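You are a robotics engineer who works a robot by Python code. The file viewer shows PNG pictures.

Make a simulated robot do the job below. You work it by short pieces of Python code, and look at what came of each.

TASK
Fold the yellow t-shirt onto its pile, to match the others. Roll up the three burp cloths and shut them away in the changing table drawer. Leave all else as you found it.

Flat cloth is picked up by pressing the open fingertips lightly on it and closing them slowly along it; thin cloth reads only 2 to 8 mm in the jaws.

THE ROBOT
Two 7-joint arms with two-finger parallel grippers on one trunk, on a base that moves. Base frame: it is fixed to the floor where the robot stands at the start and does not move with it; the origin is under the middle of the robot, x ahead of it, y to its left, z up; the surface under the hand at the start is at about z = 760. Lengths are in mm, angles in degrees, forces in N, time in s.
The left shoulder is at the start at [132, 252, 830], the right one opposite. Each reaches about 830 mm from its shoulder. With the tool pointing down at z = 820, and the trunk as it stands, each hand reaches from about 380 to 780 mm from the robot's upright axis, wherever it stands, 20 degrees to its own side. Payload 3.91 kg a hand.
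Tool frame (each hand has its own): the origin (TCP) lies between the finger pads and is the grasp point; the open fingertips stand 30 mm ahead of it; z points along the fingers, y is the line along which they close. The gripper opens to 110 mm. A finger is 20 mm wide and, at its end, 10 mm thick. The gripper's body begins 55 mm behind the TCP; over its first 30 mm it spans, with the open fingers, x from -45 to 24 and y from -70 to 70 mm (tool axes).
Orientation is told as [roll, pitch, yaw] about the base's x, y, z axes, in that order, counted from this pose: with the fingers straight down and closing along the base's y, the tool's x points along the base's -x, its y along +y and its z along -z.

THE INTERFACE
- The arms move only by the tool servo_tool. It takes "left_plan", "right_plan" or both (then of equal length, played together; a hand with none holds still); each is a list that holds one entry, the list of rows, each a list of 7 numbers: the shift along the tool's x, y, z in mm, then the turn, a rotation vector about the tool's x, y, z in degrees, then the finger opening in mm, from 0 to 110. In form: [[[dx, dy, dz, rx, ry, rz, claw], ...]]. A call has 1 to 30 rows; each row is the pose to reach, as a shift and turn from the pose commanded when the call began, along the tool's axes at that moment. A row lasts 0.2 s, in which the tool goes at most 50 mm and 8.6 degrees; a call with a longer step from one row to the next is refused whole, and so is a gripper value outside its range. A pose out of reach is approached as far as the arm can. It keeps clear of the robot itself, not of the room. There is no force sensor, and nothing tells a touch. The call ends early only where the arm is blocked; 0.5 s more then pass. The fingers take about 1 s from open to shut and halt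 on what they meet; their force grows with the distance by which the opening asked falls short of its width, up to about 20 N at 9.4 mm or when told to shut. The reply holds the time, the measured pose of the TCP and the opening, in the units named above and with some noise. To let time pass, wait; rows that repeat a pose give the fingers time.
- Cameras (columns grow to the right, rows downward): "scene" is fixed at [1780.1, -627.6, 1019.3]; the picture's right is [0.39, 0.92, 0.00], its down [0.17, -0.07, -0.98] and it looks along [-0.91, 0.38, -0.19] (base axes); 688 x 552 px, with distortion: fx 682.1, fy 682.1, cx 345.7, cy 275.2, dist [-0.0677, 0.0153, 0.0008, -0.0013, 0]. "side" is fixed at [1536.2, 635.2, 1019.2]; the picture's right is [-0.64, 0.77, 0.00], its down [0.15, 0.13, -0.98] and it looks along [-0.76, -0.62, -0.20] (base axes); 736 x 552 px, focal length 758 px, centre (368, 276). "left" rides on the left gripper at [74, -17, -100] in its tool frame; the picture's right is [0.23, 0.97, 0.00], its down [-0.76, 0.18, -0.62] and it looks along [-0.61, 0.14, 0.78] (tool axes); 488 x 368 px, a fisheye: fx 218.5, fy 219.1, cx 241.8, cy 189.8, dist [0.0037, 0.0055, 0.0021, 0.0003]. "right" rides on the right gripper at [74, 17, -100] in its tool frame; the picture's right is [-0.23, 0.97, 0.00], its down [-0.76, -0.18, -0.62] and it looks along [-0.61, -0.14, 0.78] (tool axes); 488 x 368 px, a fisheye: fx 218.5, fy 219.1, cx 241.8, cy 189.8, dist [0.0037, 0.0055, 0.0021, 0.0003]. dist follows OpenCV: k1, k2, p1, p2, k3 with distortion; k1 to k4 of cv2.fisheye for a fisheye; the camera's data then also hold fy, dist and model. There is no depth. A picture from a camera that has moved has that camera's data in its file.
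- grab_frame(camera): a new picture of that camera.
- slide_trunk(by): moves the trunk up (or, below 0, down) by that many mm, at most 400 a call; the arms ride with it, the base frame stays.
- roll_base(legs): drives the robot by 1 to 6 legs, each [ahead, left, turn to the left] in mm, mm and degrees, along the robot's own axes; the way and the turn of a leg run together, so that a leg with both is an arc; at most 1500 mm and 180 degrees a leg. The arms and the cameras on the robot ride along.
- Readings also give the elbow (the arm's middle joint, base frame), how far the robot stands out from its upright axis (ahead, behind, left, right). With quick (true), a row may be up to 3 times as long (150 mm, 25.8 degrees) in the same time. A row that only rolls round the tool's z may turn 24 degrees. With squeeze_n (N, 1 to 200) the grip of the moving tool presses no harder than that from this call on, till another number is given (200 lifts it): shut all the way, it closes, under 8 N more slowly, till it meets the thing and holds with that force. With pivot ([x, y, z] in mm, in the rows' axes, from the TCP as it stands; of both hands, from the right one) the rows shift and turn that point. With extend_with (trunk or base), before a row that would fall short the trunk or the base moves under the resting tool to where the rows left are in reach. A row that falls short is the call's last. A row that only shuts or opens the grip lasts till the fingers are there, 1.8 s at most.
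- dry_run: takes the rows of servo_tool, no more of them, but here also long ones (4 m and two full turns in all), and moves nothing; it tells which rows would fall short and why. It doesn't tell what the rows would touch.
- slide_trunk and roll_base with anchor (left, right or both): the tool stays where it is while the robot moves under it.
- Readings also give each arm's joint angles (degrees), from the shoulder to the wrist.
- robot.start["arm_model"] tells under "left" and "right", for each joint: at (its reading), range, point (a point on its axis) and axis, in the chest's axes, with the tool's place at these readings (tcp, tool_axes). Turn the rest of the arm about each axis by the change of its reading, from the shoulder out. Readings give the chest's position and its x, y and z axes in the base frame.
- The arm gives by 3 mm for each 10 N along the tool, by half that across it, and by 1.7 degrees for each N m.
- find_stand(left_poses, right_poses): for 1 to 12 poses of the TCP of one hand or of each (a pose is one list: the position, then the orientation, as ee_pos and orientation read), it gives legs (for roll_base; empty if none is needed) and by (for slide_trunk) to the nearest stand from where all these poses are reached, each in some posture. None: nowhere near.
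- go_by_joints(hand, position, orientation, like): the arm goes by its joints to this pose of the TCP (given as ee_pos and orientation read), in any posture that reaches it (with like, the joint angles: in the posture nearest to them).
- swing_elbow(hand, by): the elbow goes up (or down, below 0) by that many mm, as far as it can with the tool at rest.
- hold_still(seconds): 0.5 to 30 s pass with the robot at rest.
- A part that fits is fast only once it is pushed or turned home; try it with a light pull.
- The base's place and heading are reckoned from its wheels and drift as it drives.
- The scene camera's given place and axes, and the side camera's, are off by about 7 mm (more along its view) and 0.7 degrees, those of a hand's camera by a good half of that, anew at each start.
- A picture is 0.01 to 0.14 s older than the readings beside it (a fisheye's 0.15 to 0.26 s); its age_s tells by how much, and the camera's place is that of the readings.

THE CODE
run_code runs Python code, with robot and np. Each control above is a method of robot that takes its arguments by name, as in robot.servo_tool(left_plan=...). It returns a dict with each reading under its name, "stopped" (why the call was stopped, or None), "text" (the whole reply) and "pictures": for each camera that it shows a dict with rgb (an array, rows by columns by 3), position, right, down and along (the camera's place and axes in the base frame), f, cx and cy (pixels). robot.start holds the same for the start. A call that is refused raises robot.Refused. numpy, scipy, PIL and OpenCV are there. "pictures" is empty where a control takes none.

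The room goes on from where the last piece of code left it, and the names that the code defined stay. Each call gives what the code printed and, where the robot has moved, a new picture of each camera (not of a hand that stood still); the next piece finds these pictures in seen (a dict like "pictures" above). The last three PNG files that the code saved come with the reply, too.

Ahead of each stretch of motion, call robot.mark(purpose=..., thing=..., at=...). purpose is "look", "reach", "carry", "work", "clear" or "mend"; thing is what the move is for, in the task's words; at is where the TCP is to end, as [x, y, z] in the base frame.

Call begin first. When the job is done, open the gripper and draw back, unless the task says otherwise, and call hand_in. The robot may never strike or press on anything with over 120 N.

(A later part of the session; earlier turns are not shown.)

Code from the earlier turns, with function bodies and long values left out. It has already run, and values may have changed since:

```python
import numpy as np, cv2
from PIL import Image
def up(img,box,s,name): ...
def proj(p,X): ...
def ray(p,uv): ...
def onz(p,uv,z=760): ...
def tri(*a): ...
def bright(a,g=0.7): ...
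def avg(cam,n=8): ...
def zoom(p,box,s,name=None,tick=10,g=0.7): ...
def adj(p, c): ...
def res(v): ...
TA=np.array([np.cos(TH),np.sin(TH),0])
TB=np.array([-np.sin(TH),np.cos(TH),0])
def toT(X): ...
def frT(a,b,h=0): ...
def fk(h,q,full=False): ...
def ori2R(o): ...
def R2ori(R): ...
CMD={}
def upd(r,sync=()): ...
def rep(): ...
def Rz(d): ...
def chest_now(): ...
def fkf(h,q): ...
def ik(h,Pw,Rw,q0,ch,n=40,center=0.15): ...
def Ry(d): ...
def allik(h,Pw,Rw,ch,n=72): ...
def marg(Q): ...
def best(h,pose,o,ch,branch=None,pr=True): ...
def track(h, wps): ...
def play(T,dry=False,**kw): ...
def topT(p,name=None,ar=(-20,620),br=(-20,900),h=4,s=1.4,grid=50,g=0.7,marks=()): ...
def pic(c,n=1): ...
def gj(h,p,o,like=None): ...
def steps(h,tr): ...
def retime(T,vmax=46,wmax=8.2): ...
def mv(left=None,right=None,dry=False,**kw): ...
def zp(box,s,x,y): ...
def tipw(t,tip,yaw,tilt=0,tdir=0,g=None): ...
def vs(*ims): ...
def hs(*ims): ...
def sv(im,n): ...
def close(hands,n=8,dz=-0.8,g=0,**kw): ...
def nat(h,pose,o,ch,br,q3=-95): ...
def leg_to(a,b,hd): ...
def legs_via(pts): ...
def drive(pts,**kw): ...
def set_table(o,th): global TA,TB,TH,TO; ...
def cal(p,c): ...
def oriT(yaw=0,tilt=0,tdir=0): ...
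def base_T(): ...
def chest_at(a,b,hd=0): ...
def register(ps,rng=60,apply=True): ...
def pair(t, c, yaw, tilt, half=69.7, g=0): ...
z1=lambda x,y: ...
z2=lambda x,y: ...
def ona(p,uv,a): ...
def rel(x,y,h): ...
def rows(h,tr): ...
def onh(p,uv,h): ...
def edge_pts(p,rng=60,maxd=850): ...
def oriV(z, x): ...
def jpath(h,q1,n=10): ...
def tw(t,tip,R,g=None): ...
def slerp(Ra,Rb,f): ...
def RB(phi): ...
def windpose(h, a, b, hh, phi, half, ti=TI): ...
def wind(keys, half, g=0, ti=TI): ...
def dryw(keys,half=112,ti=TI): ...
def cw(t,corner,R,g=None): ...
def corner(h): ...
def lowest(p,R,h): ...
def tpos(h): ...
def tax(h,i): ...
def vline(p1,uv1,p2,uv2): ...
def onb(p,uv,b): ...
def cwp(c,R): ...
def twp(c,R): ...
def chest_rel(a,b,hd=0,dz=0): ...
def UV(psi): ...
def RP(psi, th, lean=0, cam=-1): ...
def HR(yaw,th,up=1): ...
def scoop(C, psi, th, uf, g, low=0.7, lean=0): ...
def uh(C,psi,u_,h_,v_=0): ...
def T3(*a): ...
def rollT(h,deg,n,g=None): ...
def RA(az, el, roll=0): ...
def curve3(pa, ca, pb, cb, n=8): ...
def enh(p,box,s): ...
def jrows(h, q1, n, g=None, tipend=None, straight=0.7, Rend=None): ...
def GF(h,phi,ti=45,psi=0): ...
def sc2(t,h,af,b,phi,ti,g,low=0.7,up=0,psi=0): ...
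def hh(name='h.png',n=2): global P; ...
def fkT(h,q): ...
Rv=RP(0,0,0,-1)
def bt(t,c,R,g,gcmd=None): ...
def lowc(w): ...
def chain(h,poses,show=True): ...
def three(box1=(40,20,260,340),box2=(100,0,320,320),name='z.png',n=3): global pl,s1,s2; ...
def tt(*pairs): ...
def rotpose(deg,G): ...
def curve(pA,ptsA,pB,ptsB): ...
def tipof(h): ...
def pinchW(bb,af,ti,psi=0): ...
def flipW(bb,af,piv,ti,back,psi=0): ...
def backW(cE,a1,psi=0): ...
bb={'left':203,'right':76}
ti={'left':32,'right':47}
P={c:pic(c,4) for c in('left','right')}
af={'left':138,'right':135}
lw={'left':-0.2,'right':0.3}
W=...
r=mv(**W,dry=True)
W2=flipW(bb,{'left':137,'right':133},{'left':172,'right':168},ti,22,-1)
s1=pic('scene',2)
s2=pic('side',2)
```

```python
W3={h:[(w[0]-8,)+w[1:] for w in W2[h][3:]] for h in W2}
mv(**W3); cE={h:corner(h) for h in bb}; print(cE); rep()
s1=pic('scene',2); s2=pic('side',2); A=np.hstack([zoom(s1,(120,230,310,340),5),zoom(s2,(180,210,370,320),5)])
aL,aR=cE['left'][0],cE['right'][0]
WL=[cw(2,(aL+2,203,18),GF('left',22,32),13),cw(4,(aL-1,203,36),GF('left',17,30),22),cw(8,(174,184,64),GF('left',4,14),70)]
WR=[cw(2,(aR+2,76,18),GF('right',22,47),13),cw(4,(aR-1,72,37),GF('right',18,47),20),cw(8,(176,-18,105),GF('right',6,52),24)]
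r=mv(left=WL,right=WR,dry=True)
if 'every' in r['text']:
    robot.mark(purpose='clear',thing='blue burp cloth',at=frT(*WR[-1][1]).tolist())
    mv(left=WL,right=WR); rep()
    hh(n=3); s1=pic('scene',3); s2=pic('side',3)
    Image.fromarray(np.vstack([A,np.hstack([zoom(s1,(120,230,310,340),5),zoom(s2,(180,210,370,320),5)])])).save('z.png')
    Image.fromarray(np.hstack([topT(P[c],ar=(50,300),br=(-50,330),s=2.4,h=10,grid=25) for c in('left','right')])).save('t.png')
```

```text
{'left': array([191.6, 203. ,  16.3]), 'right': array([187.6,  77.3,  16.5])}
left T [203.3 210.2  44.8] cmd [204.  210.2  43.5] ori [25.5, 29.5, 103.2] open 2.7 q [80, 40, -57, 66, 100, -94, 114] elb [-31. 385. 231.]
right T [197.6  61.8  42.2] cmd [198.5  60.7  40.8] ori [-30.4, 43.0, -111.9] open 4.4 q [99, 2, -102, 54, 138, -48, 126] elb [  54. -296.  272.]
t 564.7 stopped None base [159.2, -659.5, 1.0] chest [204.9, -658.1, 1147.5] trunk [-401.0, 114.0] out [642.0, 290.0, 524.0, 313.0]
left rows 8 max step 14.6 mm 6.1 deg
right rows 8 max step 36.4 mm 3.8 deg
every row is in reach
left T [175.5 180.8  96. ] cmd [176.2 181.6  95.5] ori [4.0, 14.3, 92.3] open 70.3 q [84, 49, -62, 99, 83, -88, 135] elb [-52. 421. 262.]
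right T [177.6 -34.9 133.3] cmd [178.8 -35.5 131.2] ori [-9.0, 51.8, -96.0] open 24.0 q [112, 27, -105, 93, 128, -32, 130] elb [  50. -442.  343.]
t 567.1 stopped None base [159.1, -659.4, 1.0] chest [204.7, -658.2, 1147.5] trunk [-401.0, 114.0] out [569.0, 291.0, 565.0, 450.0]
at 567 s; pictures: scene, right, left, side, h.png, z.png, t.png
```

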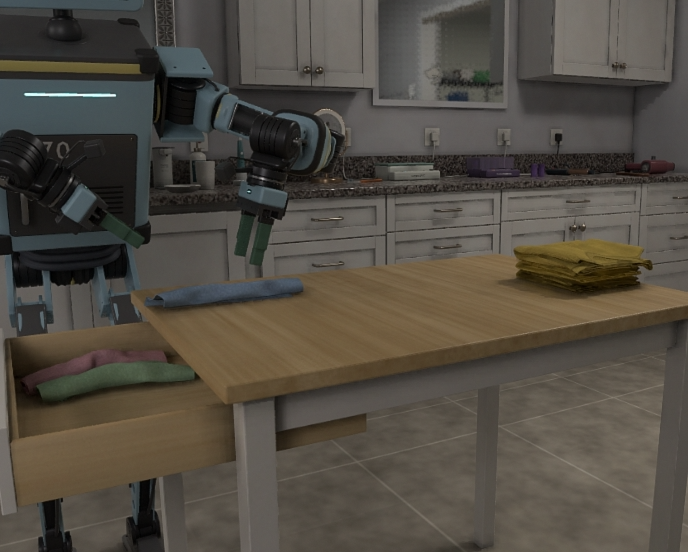

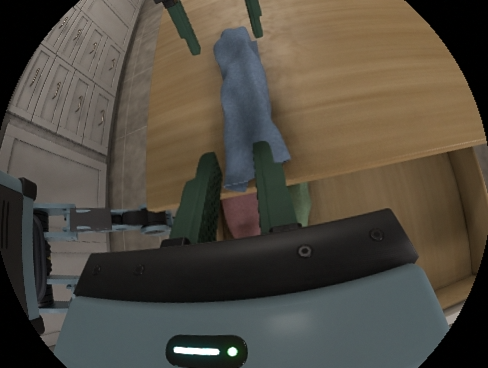

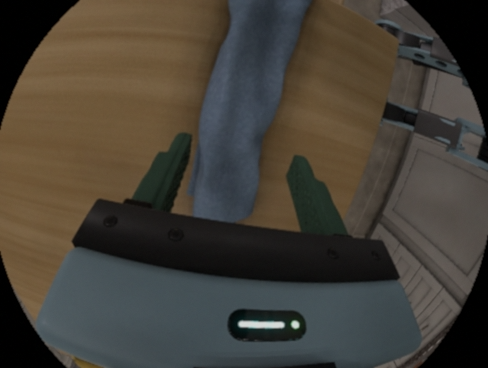

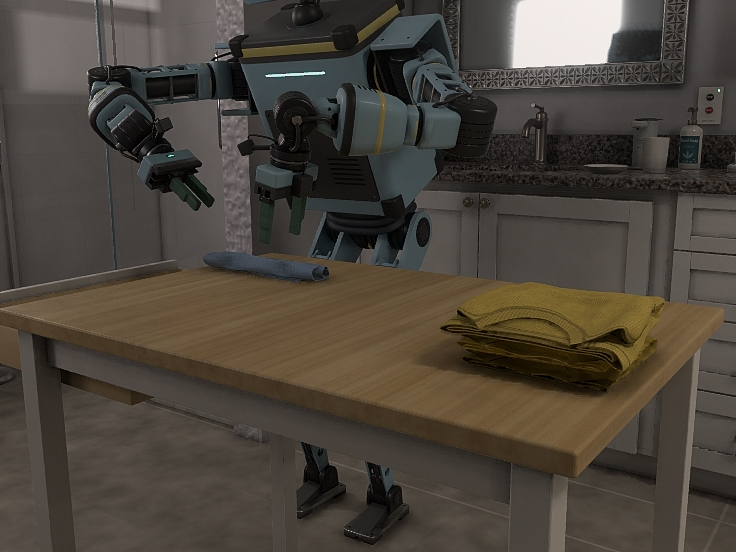

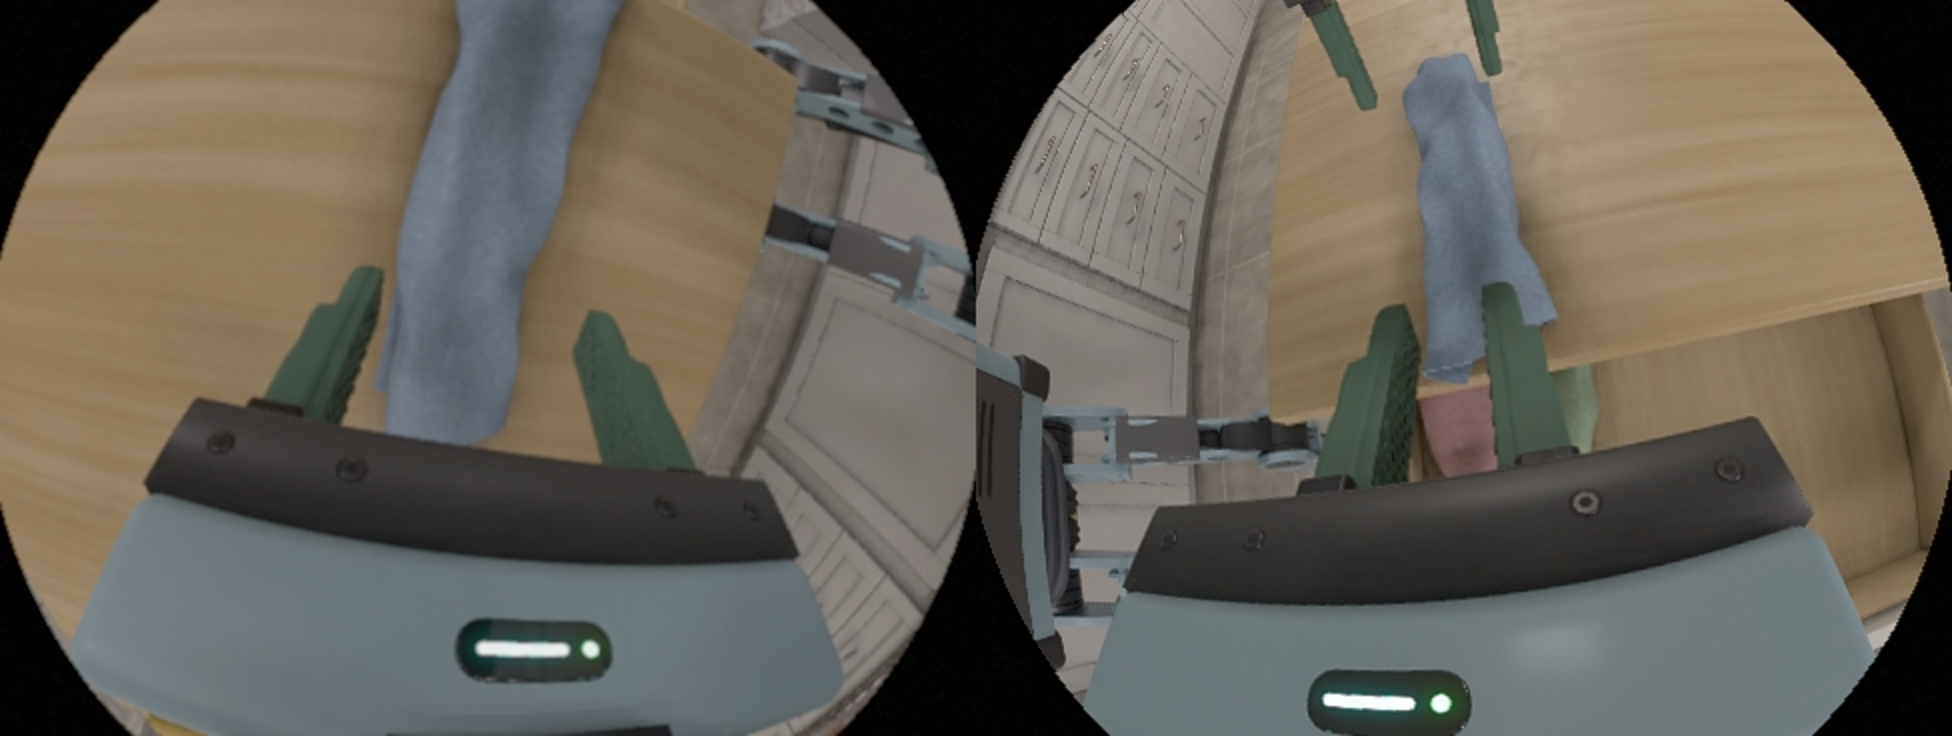

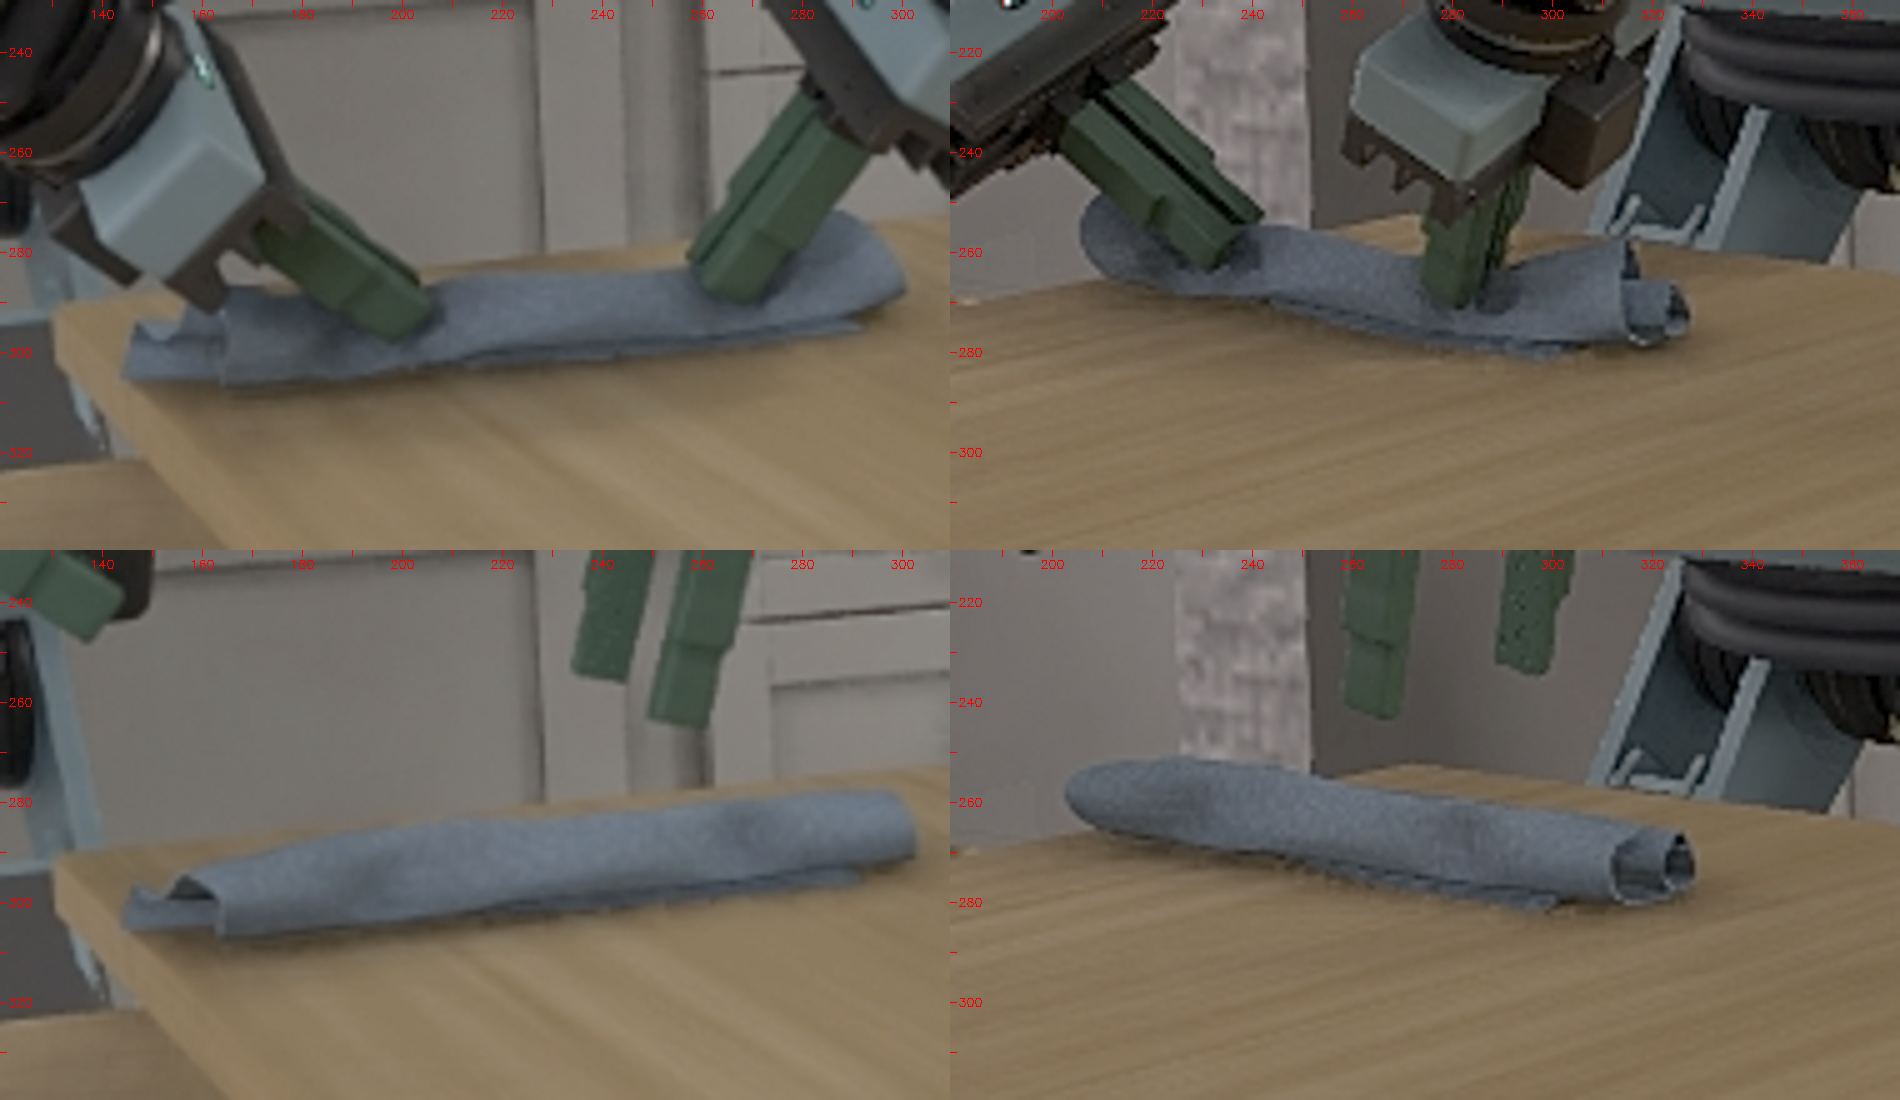

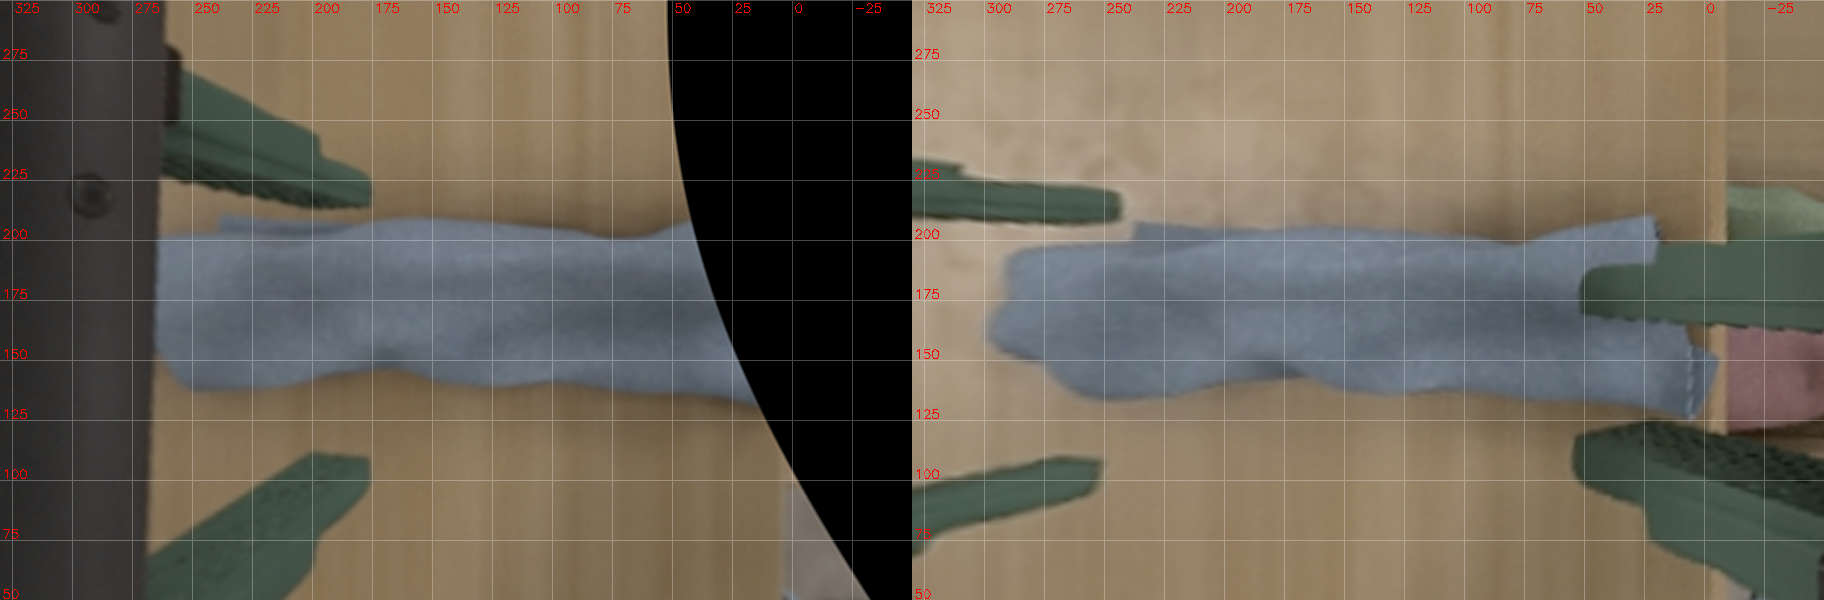

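```python
ch=chest_now(); Mt_=np.stack([TA,TB,[0,0,1]])
for yaw,th,up in((40,15,-1),(30,25,-1),(25,35,-1),(40,15,1)):
    R=HR(yaw,th,up); z=Mt_@R[:,2]
    for nm,b_,back in(('pre',-274,115),('open',-274,10),('shut',-1,10)):
        p=tuple(np.array([288,b_,-83.2])-back*z)
        print(yaw,th,up,nm,[nat('right',p,R,ch,br,-105) for br in '+-'])
```

```text
40 15 -1 pre [([77, 51, -105, 68, 46, 44, 100], 41), ([77, 51, -105, 68, -134, -44, -80], 29)]
40 15 -1 open [([78, 33, -105, 50, 46, 43, 105], 42), ([78, 33, -105, 50, -134, -43, -75], 30)]
40 15 -1 shut [([77, 4, -106, 42, 75, 28, 78], 26), ([77, 4, -106, 42, -105, -28, -102], 26)]
30 25 -1 pre [([84, 52, -105, 68, 21, 38, 119], 41), ([84, 52, -105, 68, -159, -38, -61], 4)]
30 25 -1 open [([82, 34, -106, 50, 24, 38, 120], 41), ([82, 34, -106, 50, -156, -38, -60], 8)]
30 25 -1 shut [([82, 6, -106, 45, 47, 17, 100], 28), ([82, 6, -106, 45, -133, -17, -80], 28)]
25 35 -1 pre [([91, 54, -107, 73, -1, 31, 137], 35), ([91, 54, -107, 73, 179, -31, -43], -15)]
25 35 -1 open [([86, 36, -106, 55, 5, 31, 134], 38), ([86, 36, -106, 55, -175, -31, -46], -11)]
25 35 -1 shut [([85, 6, -105, 48, -2, 9, 146], 26), ([85, 6, -105, 48, 178, -9, -34], -14)]
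40 15 1 pre [([77, 51, -105, 68, 46, 44, -80], 41), ([77, 51, -105, 68, -134, -44, 100], 29)]
40 15 1 open [([78, 33, -105, 50, 46, 43, -75], 42), ([78, 33, -105, 50, -134, -43, 105], 30)]
40 15 1 shut [([77, 4, -106, 42, 75, 28, -102], 26), ([77, 4, -106, 42, -105, -28, 78], 26)]
at 567 s; pictures: none, as the robot has not moved
```

```python
RH2=HR(40,15,-1); zH2=Mt_@RH2[:,2]; preH=tuple(np.array([288,-274,-83.2])-125*zH2); print(preH)
R0_=CMD['right'][1]
WR=[(8,(190,-210,135),slerp(R0_,RH2,0.4),30),(15,(200,-360,60),slerp(R0_,RH2,0.8),38),(22,preH,RH2,42)]
WL=[tw(10,(173,148,44),RP(0,0,-3,-1),84),tw(18,(172,139,12),Rv,84),tw(22,(172,138,1.0),Rv,82)]
r=mv(left=WL,right=WR,dry=True)
T=track('right',WR)
hp=[(x,y,z) for x in(-24,24) for y in(-70,70) for z in(-55,-100)]+[(x,y,30) for x in(-10,10) for y in(-32,32)]+[(74+dx,17+dy,-100+dz) for dx in(-16,16) for dy in(-16,16) for dz in(-16,16)]
for p,R,g in T[5::2]:
    X=np.array([toT(p+R@np.array(q)) for q in hp]); lo=X[X[:,2]<-15]; print(toT(p).round(),'max b of low pts',lo[:,1].max().round() if len(lo) else None)
ps_=[(toT(p),R) for p,R,g in T[1::2]]+[(tuple(np.array([288,b_,-83.2])-10*zH2),RH2) for b_ in(-274,-200,-120,-60,0)]
chain('right',ps_);
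```

```text
(np.float64(207.65154878918258), np.float64(-366.492763961731), np.float64(-58.416638590731736))
left rows 22 max step 4.7 mm 1.4 deg
right rows 22 max step 29.7 mm 6.2 deg
every row is in reach
[ 187. -163.  134.] max b of low pts None
[ 190. -210.  135.] max b of low pts None
[ 193. -261.  125.] max b of low pts None
[ 196. -315.  102.] max b of low pts None
[ 199. -353.   74.] max b of low pts None
[ 201. -362.   44.] max b of low pts None
[ 204. -364.    4.] max b of low pts -343.0
[ 206. -366.  -35.] max b of low pts -345.0
[ 208. -366.  -58.] max b of low pts -330.0
every row is in reach
at 567 s; pictures: scene, side
```

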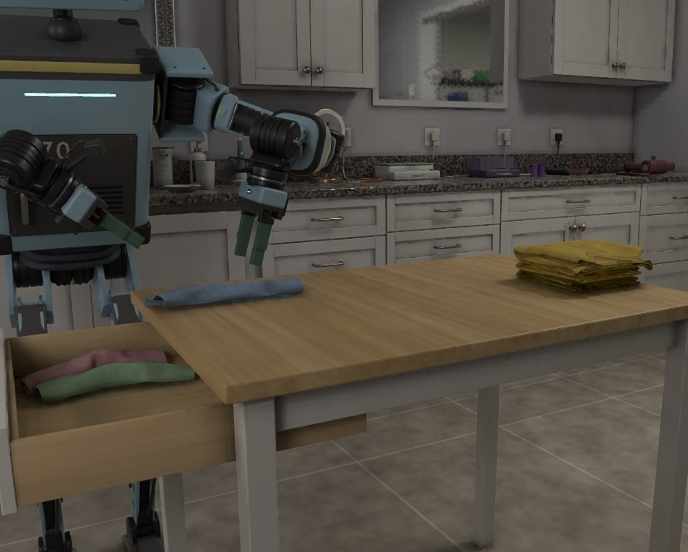

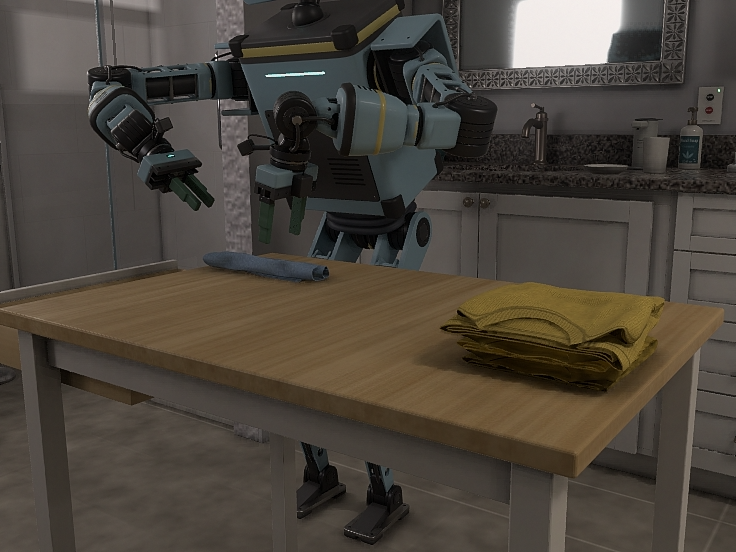

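```python
WR=[(8,(190,-205,130),slerp(R0_,RH2,0.4),30),(15,(200,-345,55),slerp(R0_,RH2,0.8),38),(22,preH,RH2,42)]
robot.mark(purpose='reach',thing='blue burp cloth',at=frT(*WL[-1][1]).tolist())
mv(left=WL,right=WR); rep()
mv(left=[(1,None,None,45),(2,None,None,20),(3,None,None,0)],squeeze_n=4); rep()
hh(); s1=pic('scene',3); s2=pic('side',3)
Image.fromarray(np.hstack([zoom(s1,(120,230,310,340),5),zoom(s2,(180,210,370,320),5)])).save('z.png')
```

```text
left T [172.4 136.4  31. ] cmd [172. 138.  31.] ori [0.0, 0.0, 91.0] open 82.5 q [83, 39, -71, 99, 64, -90, 146] elb [-26. 376. 235.]
right T [ 208.  -364.7  -58. ] cmd [ 207.7 -366.5  -58.4] ori [78.4, -10.0, -37.7] open 42.0 q [36, 39, -26, 69, 141, -43, -31] elb [-189. -515.  118.]
t 572.1 stopped None base [159.1, -659.4, 1.0] chest [204.8, -658.2, 1147.4] trunk [-401.0, 114.0] out [559.0, 291.0, 515.0, 526.0]
left T [172.4 136.4  31.3] cmd [172. 138.  31.] ori [0.0, 0.0, 91.0] open 16.1 q [83, 39, -71, 99, 64, -90, 146] elb [-23. 374. 232.]
right T [ 207.8 -364.7  -58.2] cmd [ 207.7 -366.5  -58.4] ori [78.3, -9.9, -37.7] open 42.0 q [36, 39, -26, 69, 141, -43, -31] elb [-189. -515.  118.]
t 577.5 stopped None base [159.2, -659.4, 1.0] chest [204.8, -658.2, 1147.4] trunk [-401.0, 114.0] out [559.0, 291.0, 515.0, 526.0]
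at 578 s; pictures: scene, right, left, side, h.png, z.png
```

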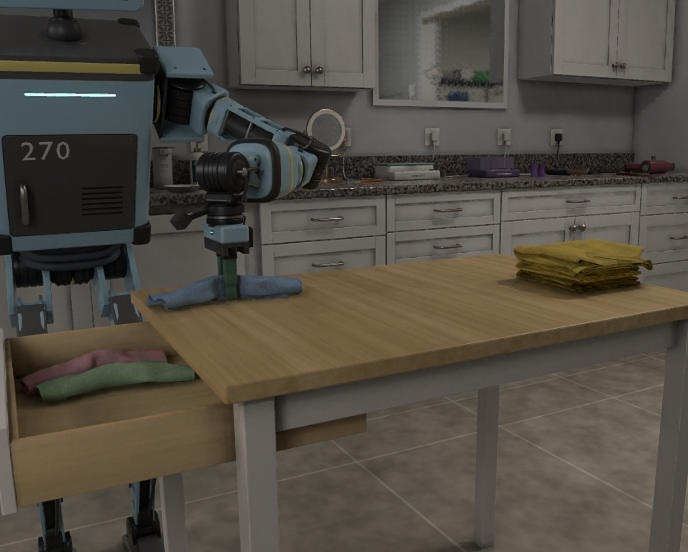

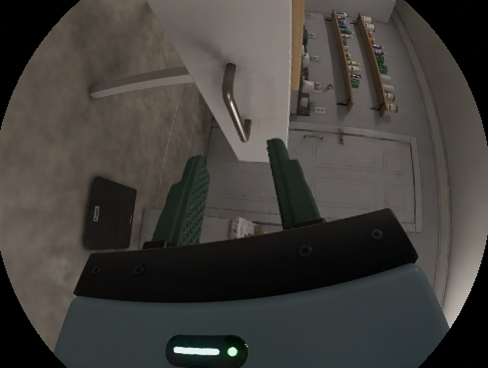

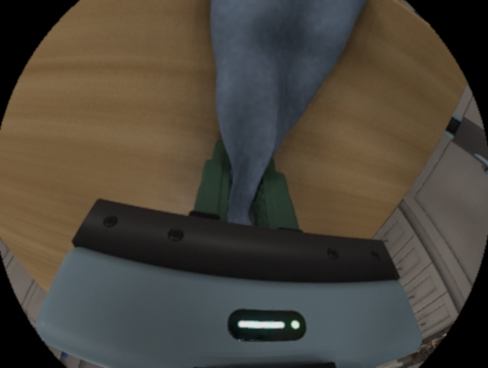

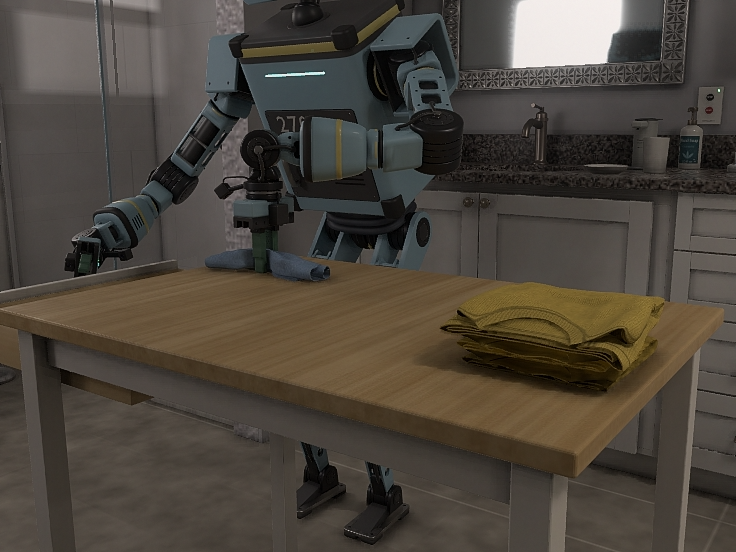

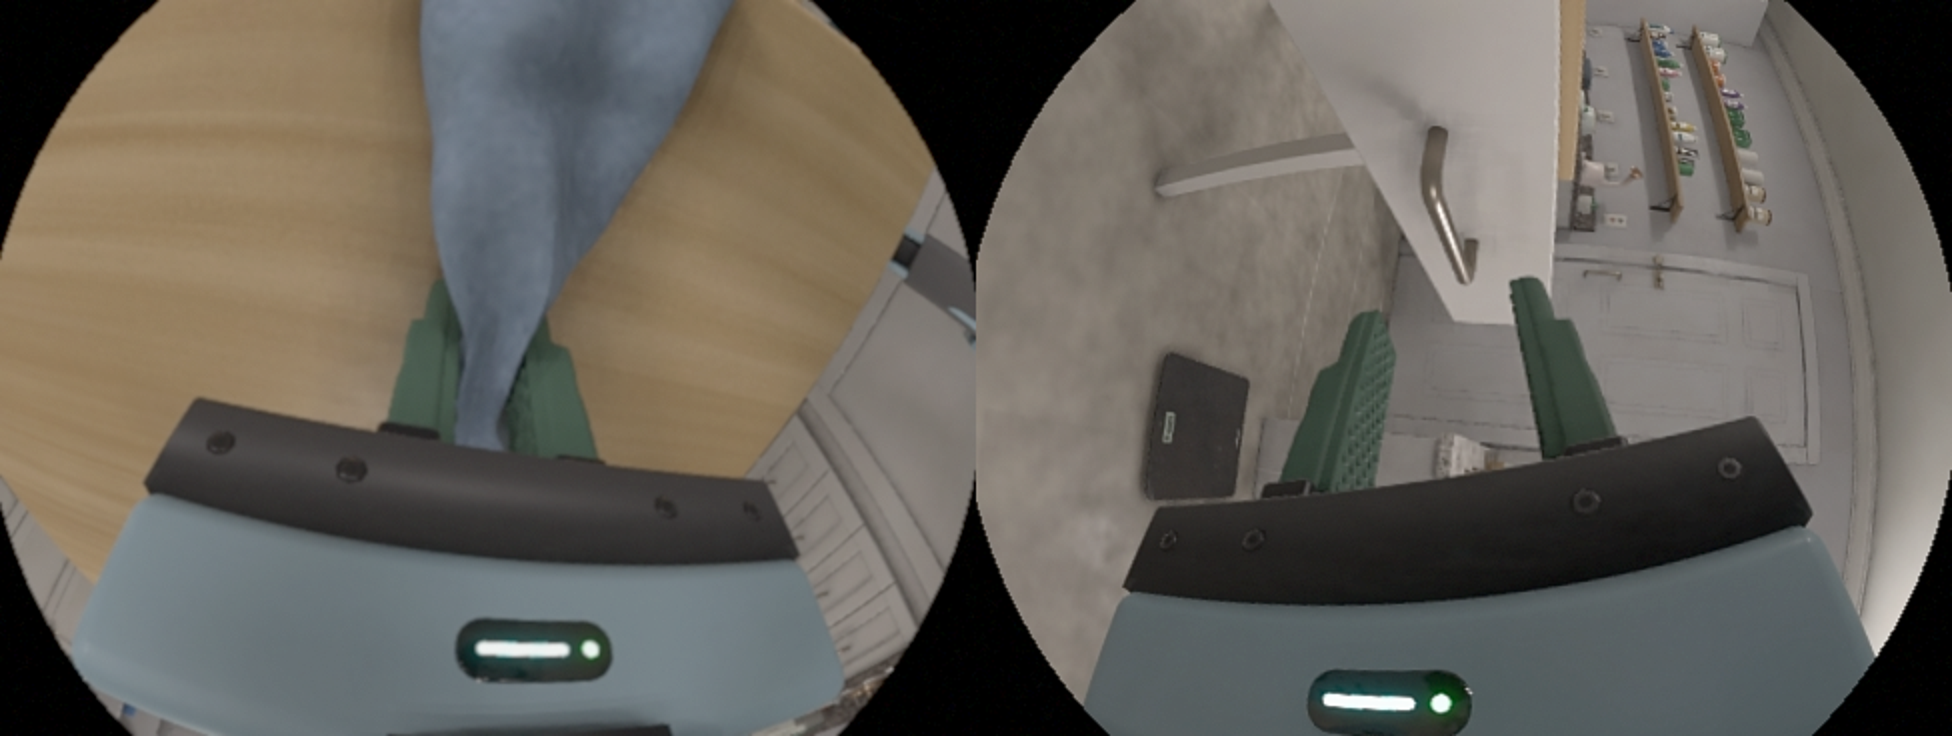

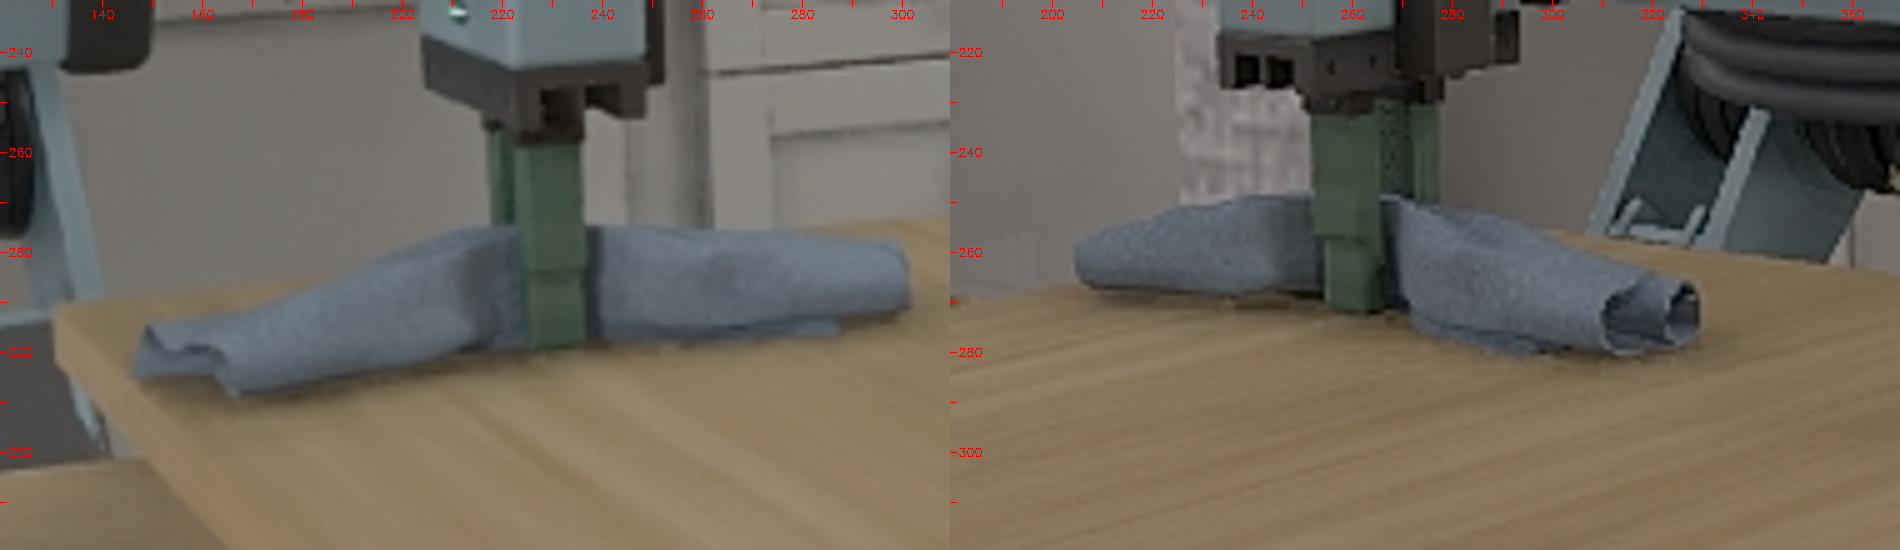

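```python
for th in(0,-10,-18,-25):
    WL=[tw(5,(174,134,55),Rv,0),tw(10,(200,80,118),RP(0,th*0.3,0,-1),0),tw(15,(250,-40,125),RP(0,th*0.7,0,-1),0),tw(20,(292,-122,90),RP(0,th,0,-1),0),
        tw(25,(298,-128,-8),RP(0,th,0,-1),0),tw(28,(300,-112,-34),RP(0,th,3,-1),0),tw(32,(296,-92,-60),RP(0,th,6,-1),0),tw(36,(284,-74,-86),RP(0,th*0.9,7,-1),0),tw(40,(272,-62,-109),RP(0,th*0.8,5,-1),0)]
    print(th); r=mv(left=WL,dry=True)
```

```text
0
left rows 40 max step 29.4 mm 1.3 deg
left hand would fall short: row 16, 17, 18, 19, 20, 21, 22, 23, 24, 25, 26, 27, 28, 29, 30 (row 16: the arm would meet the robot's body; short by 8.0 mm and 0.0 degrees; the last pose is in reach with the trunk moved by -150.0 mm; with extend_with the robot looks for a place from which the rows are in reach)
-10
left rows 40 max step 29.3 mm 1.3 deg
every row is in reach
-18
left rows 40 max step 29.1 mm 1.5 deg
every row is in reach
-25
left rows 40 max step 29.0 mm 2.1 deg
every row is in reach
at 578 s; pictures: scene, side
```

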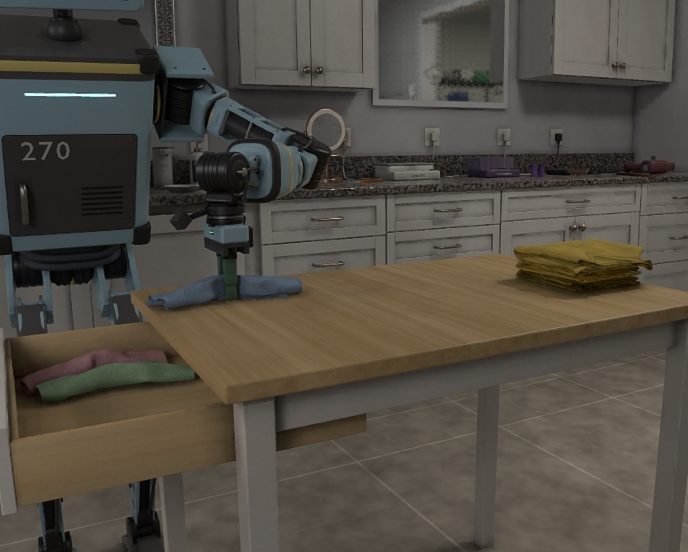

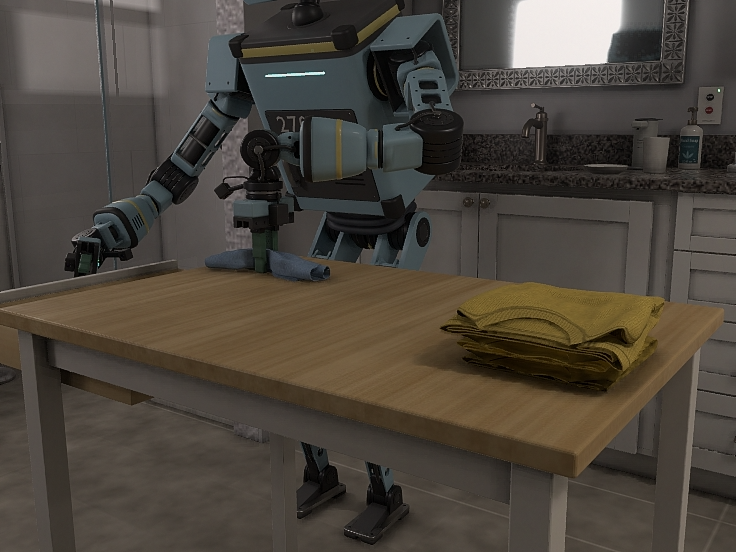

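```python
th=-12
WL=[tw(5,(174,134,55),Rv,0),tw(11,(200,80,122),RP(0,th*0.3,0,-1),0),tw(17,(250,-35,130),RP(0,th*0.7,0,-1),0),tw(23,(292,-116,98),RP(0,th,0,-1),0)]
robot.mark(purpose='carry',thing='blue burp cloth',at=frT(*WL[-1][1]).tolist())
mv(left=WL); rep()
hh(); s1=pic('scene',3); s2=pic('side',3)
Image.fromarray(np.hstack([zoom(s1,(0,200,240,420),4),zoom(s2,(20,130,260,350),4)])).save('z.png')
```

```text
left T [ 285.  -115.4  128.5] cmd [ 285.8 -116.   127.3] ori [-11.9, -0.1, 91.3] open 6.5 q [102, -5, -75, 56, 58, -88, 148] elb [ 60. 130. 300.]
right T [ 208.  -364.7  -58.1] cmd [ 207.7 -366.5  -58.4] ori [78.3, -9.9, -37.7] open 42.0 q [36, 39, -26, 69, 141, -43, -31] elb [-189. -515.  118.]
t 582.6 stopped None base [159.2, -659.4, 1.0] chest [204.8, -658.2, 1147.7] trunk [-401.0, 114.0] out [652.0, 291.0, 311.0, 526.0]
at 583 s; pictures: scene, left, side, h.png, z.png
```

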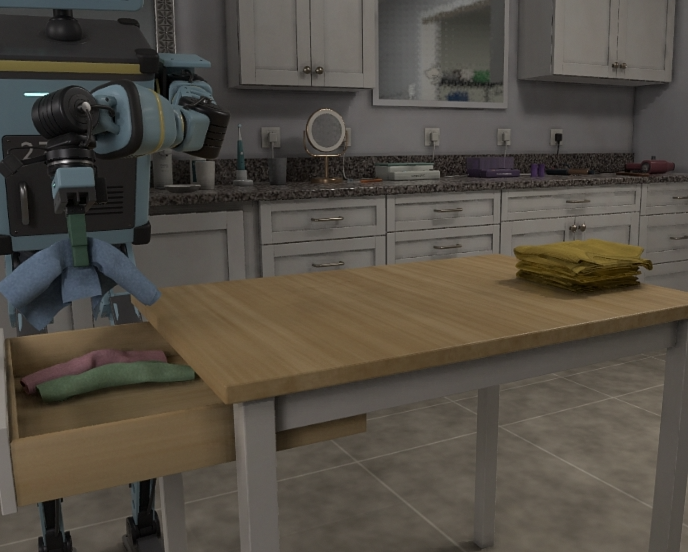

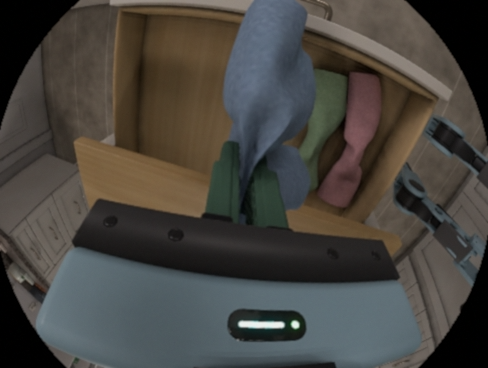

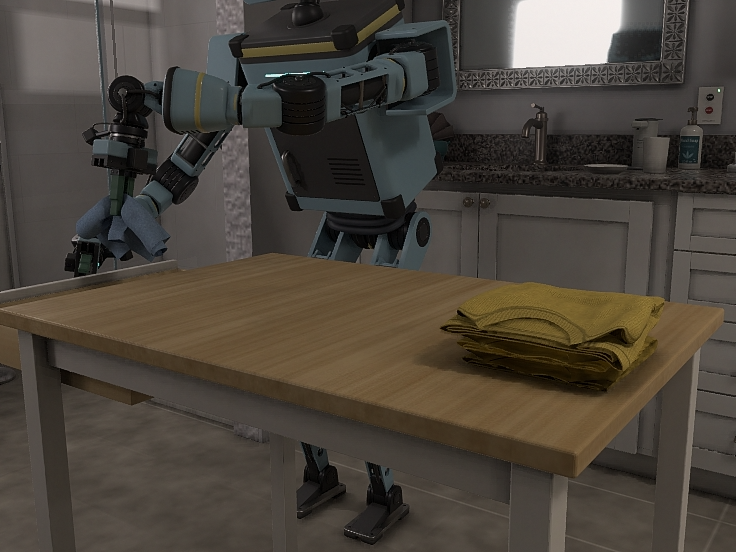

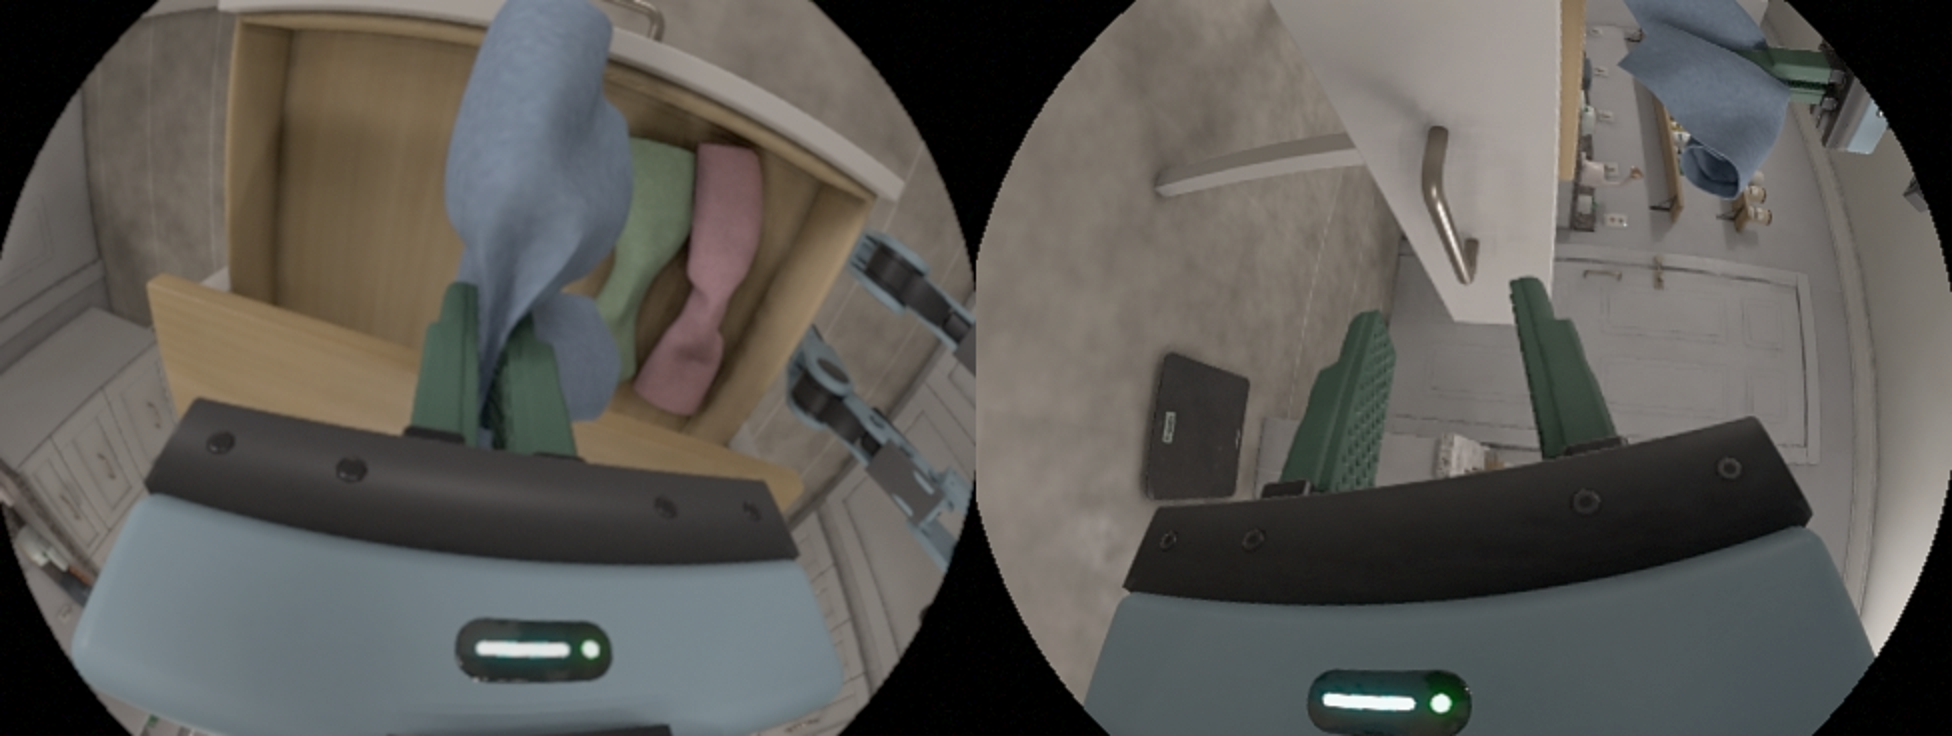

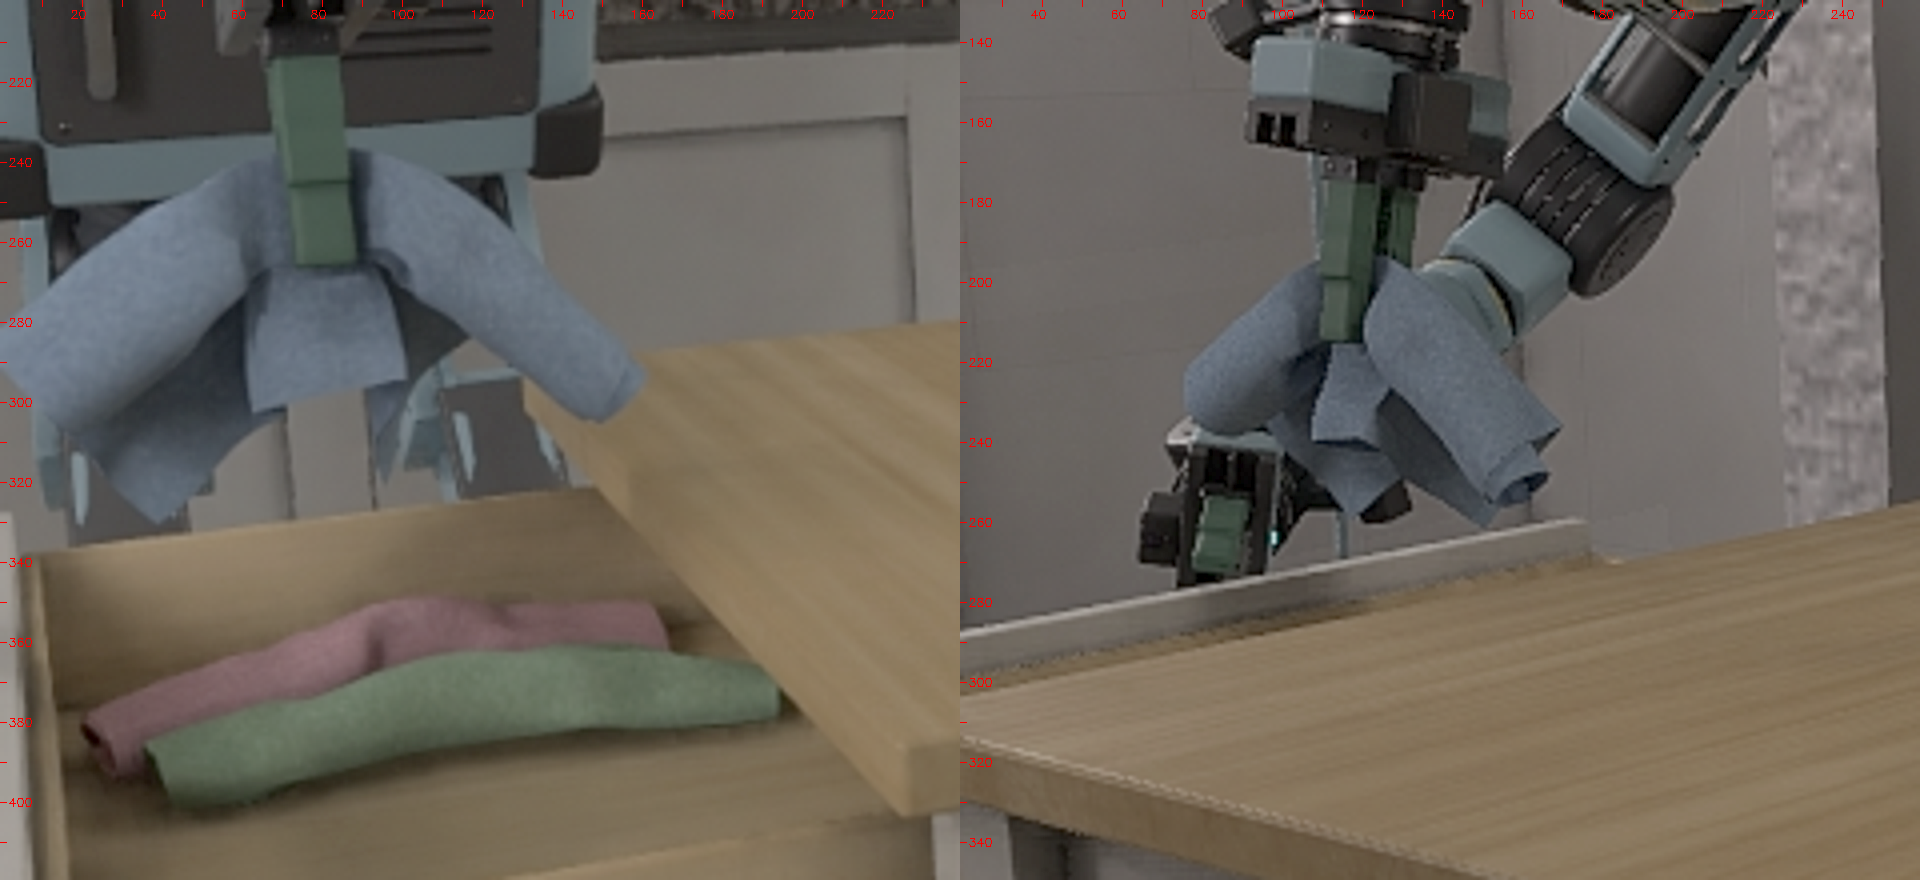

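```python
for nm,u1,u2 in(('right end',(0,290),(77,226)),('left end',(161,294),(166,250)),('left bottom',(149,305),(158,257)),('flap R',(40,330),(118,258)),('flap L',(95,321),(151,261)),('flap mid',(63,302),(108,239))):
    print(nm,tt((s1,u1),(s2,u2)),ona(s1,u1,292).round())
def landW(a0,th0):
    k=lambda f:272+(a0-272)*f
    return [tw(5,(k(0.8),-120,40),RP(0,th0*0.85,0,-1),0),tw(8,(k(0.97),-120,4),RP(0,th0,0,-1),0),tw(10,(k(1),-112,-11),RP(0,th0,1,-1),0),tw(13,(k(0.96),-98,-33),RP(0,th0*0.97,3,-1),0),tw(17,(k(0.8),-84,-59),RP(0,th0*0.86,5,-1),0),
            tw(22,(k(0.52),-70,-86),RP(0,th0*0.66,6,-1),0),tw(26,(k(0.24),-63,-102),RP(0,-8+(th0+8)*0.26,6,-1),0),tw(30,(272,-60,-108),RP(0,-8,5,-1),0)]
for a0,th0 in((350,-26),(365,-30),(380,-35),(395,-40)):
    print(a0,th0); r=mv(left=landW(a0,th0),dry=True)
```

```text
right end (array([ 306.3, -220. ,   75.3]), [3.8, 3.8]) [ 292. -220.   77.]
left end (array([278.5,   0.5,  42.8]), [1.3, 1.3]) [292.  -2.  47.]
left bottom (array([281.2, -19. ,  28.6]), [1.3, 1.3]) [292. -21.  32.]
flap R (array([ 253.5, -173.4,    5.6]), [0.6, 0.6]) [ 292. -175.   14.]
flap L (array([238. , -94. ,   5.4]), [0.5, 0.5]) [ 292. -100.   18.]
flap mid (array([ 296.4, -141.1,   51.6]), [0.1, 0.1]) [ 292. -141.   51.]
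350 -26
left rows 30 max step 16.2 mm 2.2 deg
every row is in reach
365 -30
left rows 30 max step 17.8 mm 3.0 deg
every row is in reach
380 -35
left rows 30 max step 19.6 mm 4.0 deg
every row is in reach
395 -40
left rows 30 max step 21.6 mm 5.0 deg
every row is in reach
at 583 s; pictures: scene, side
```

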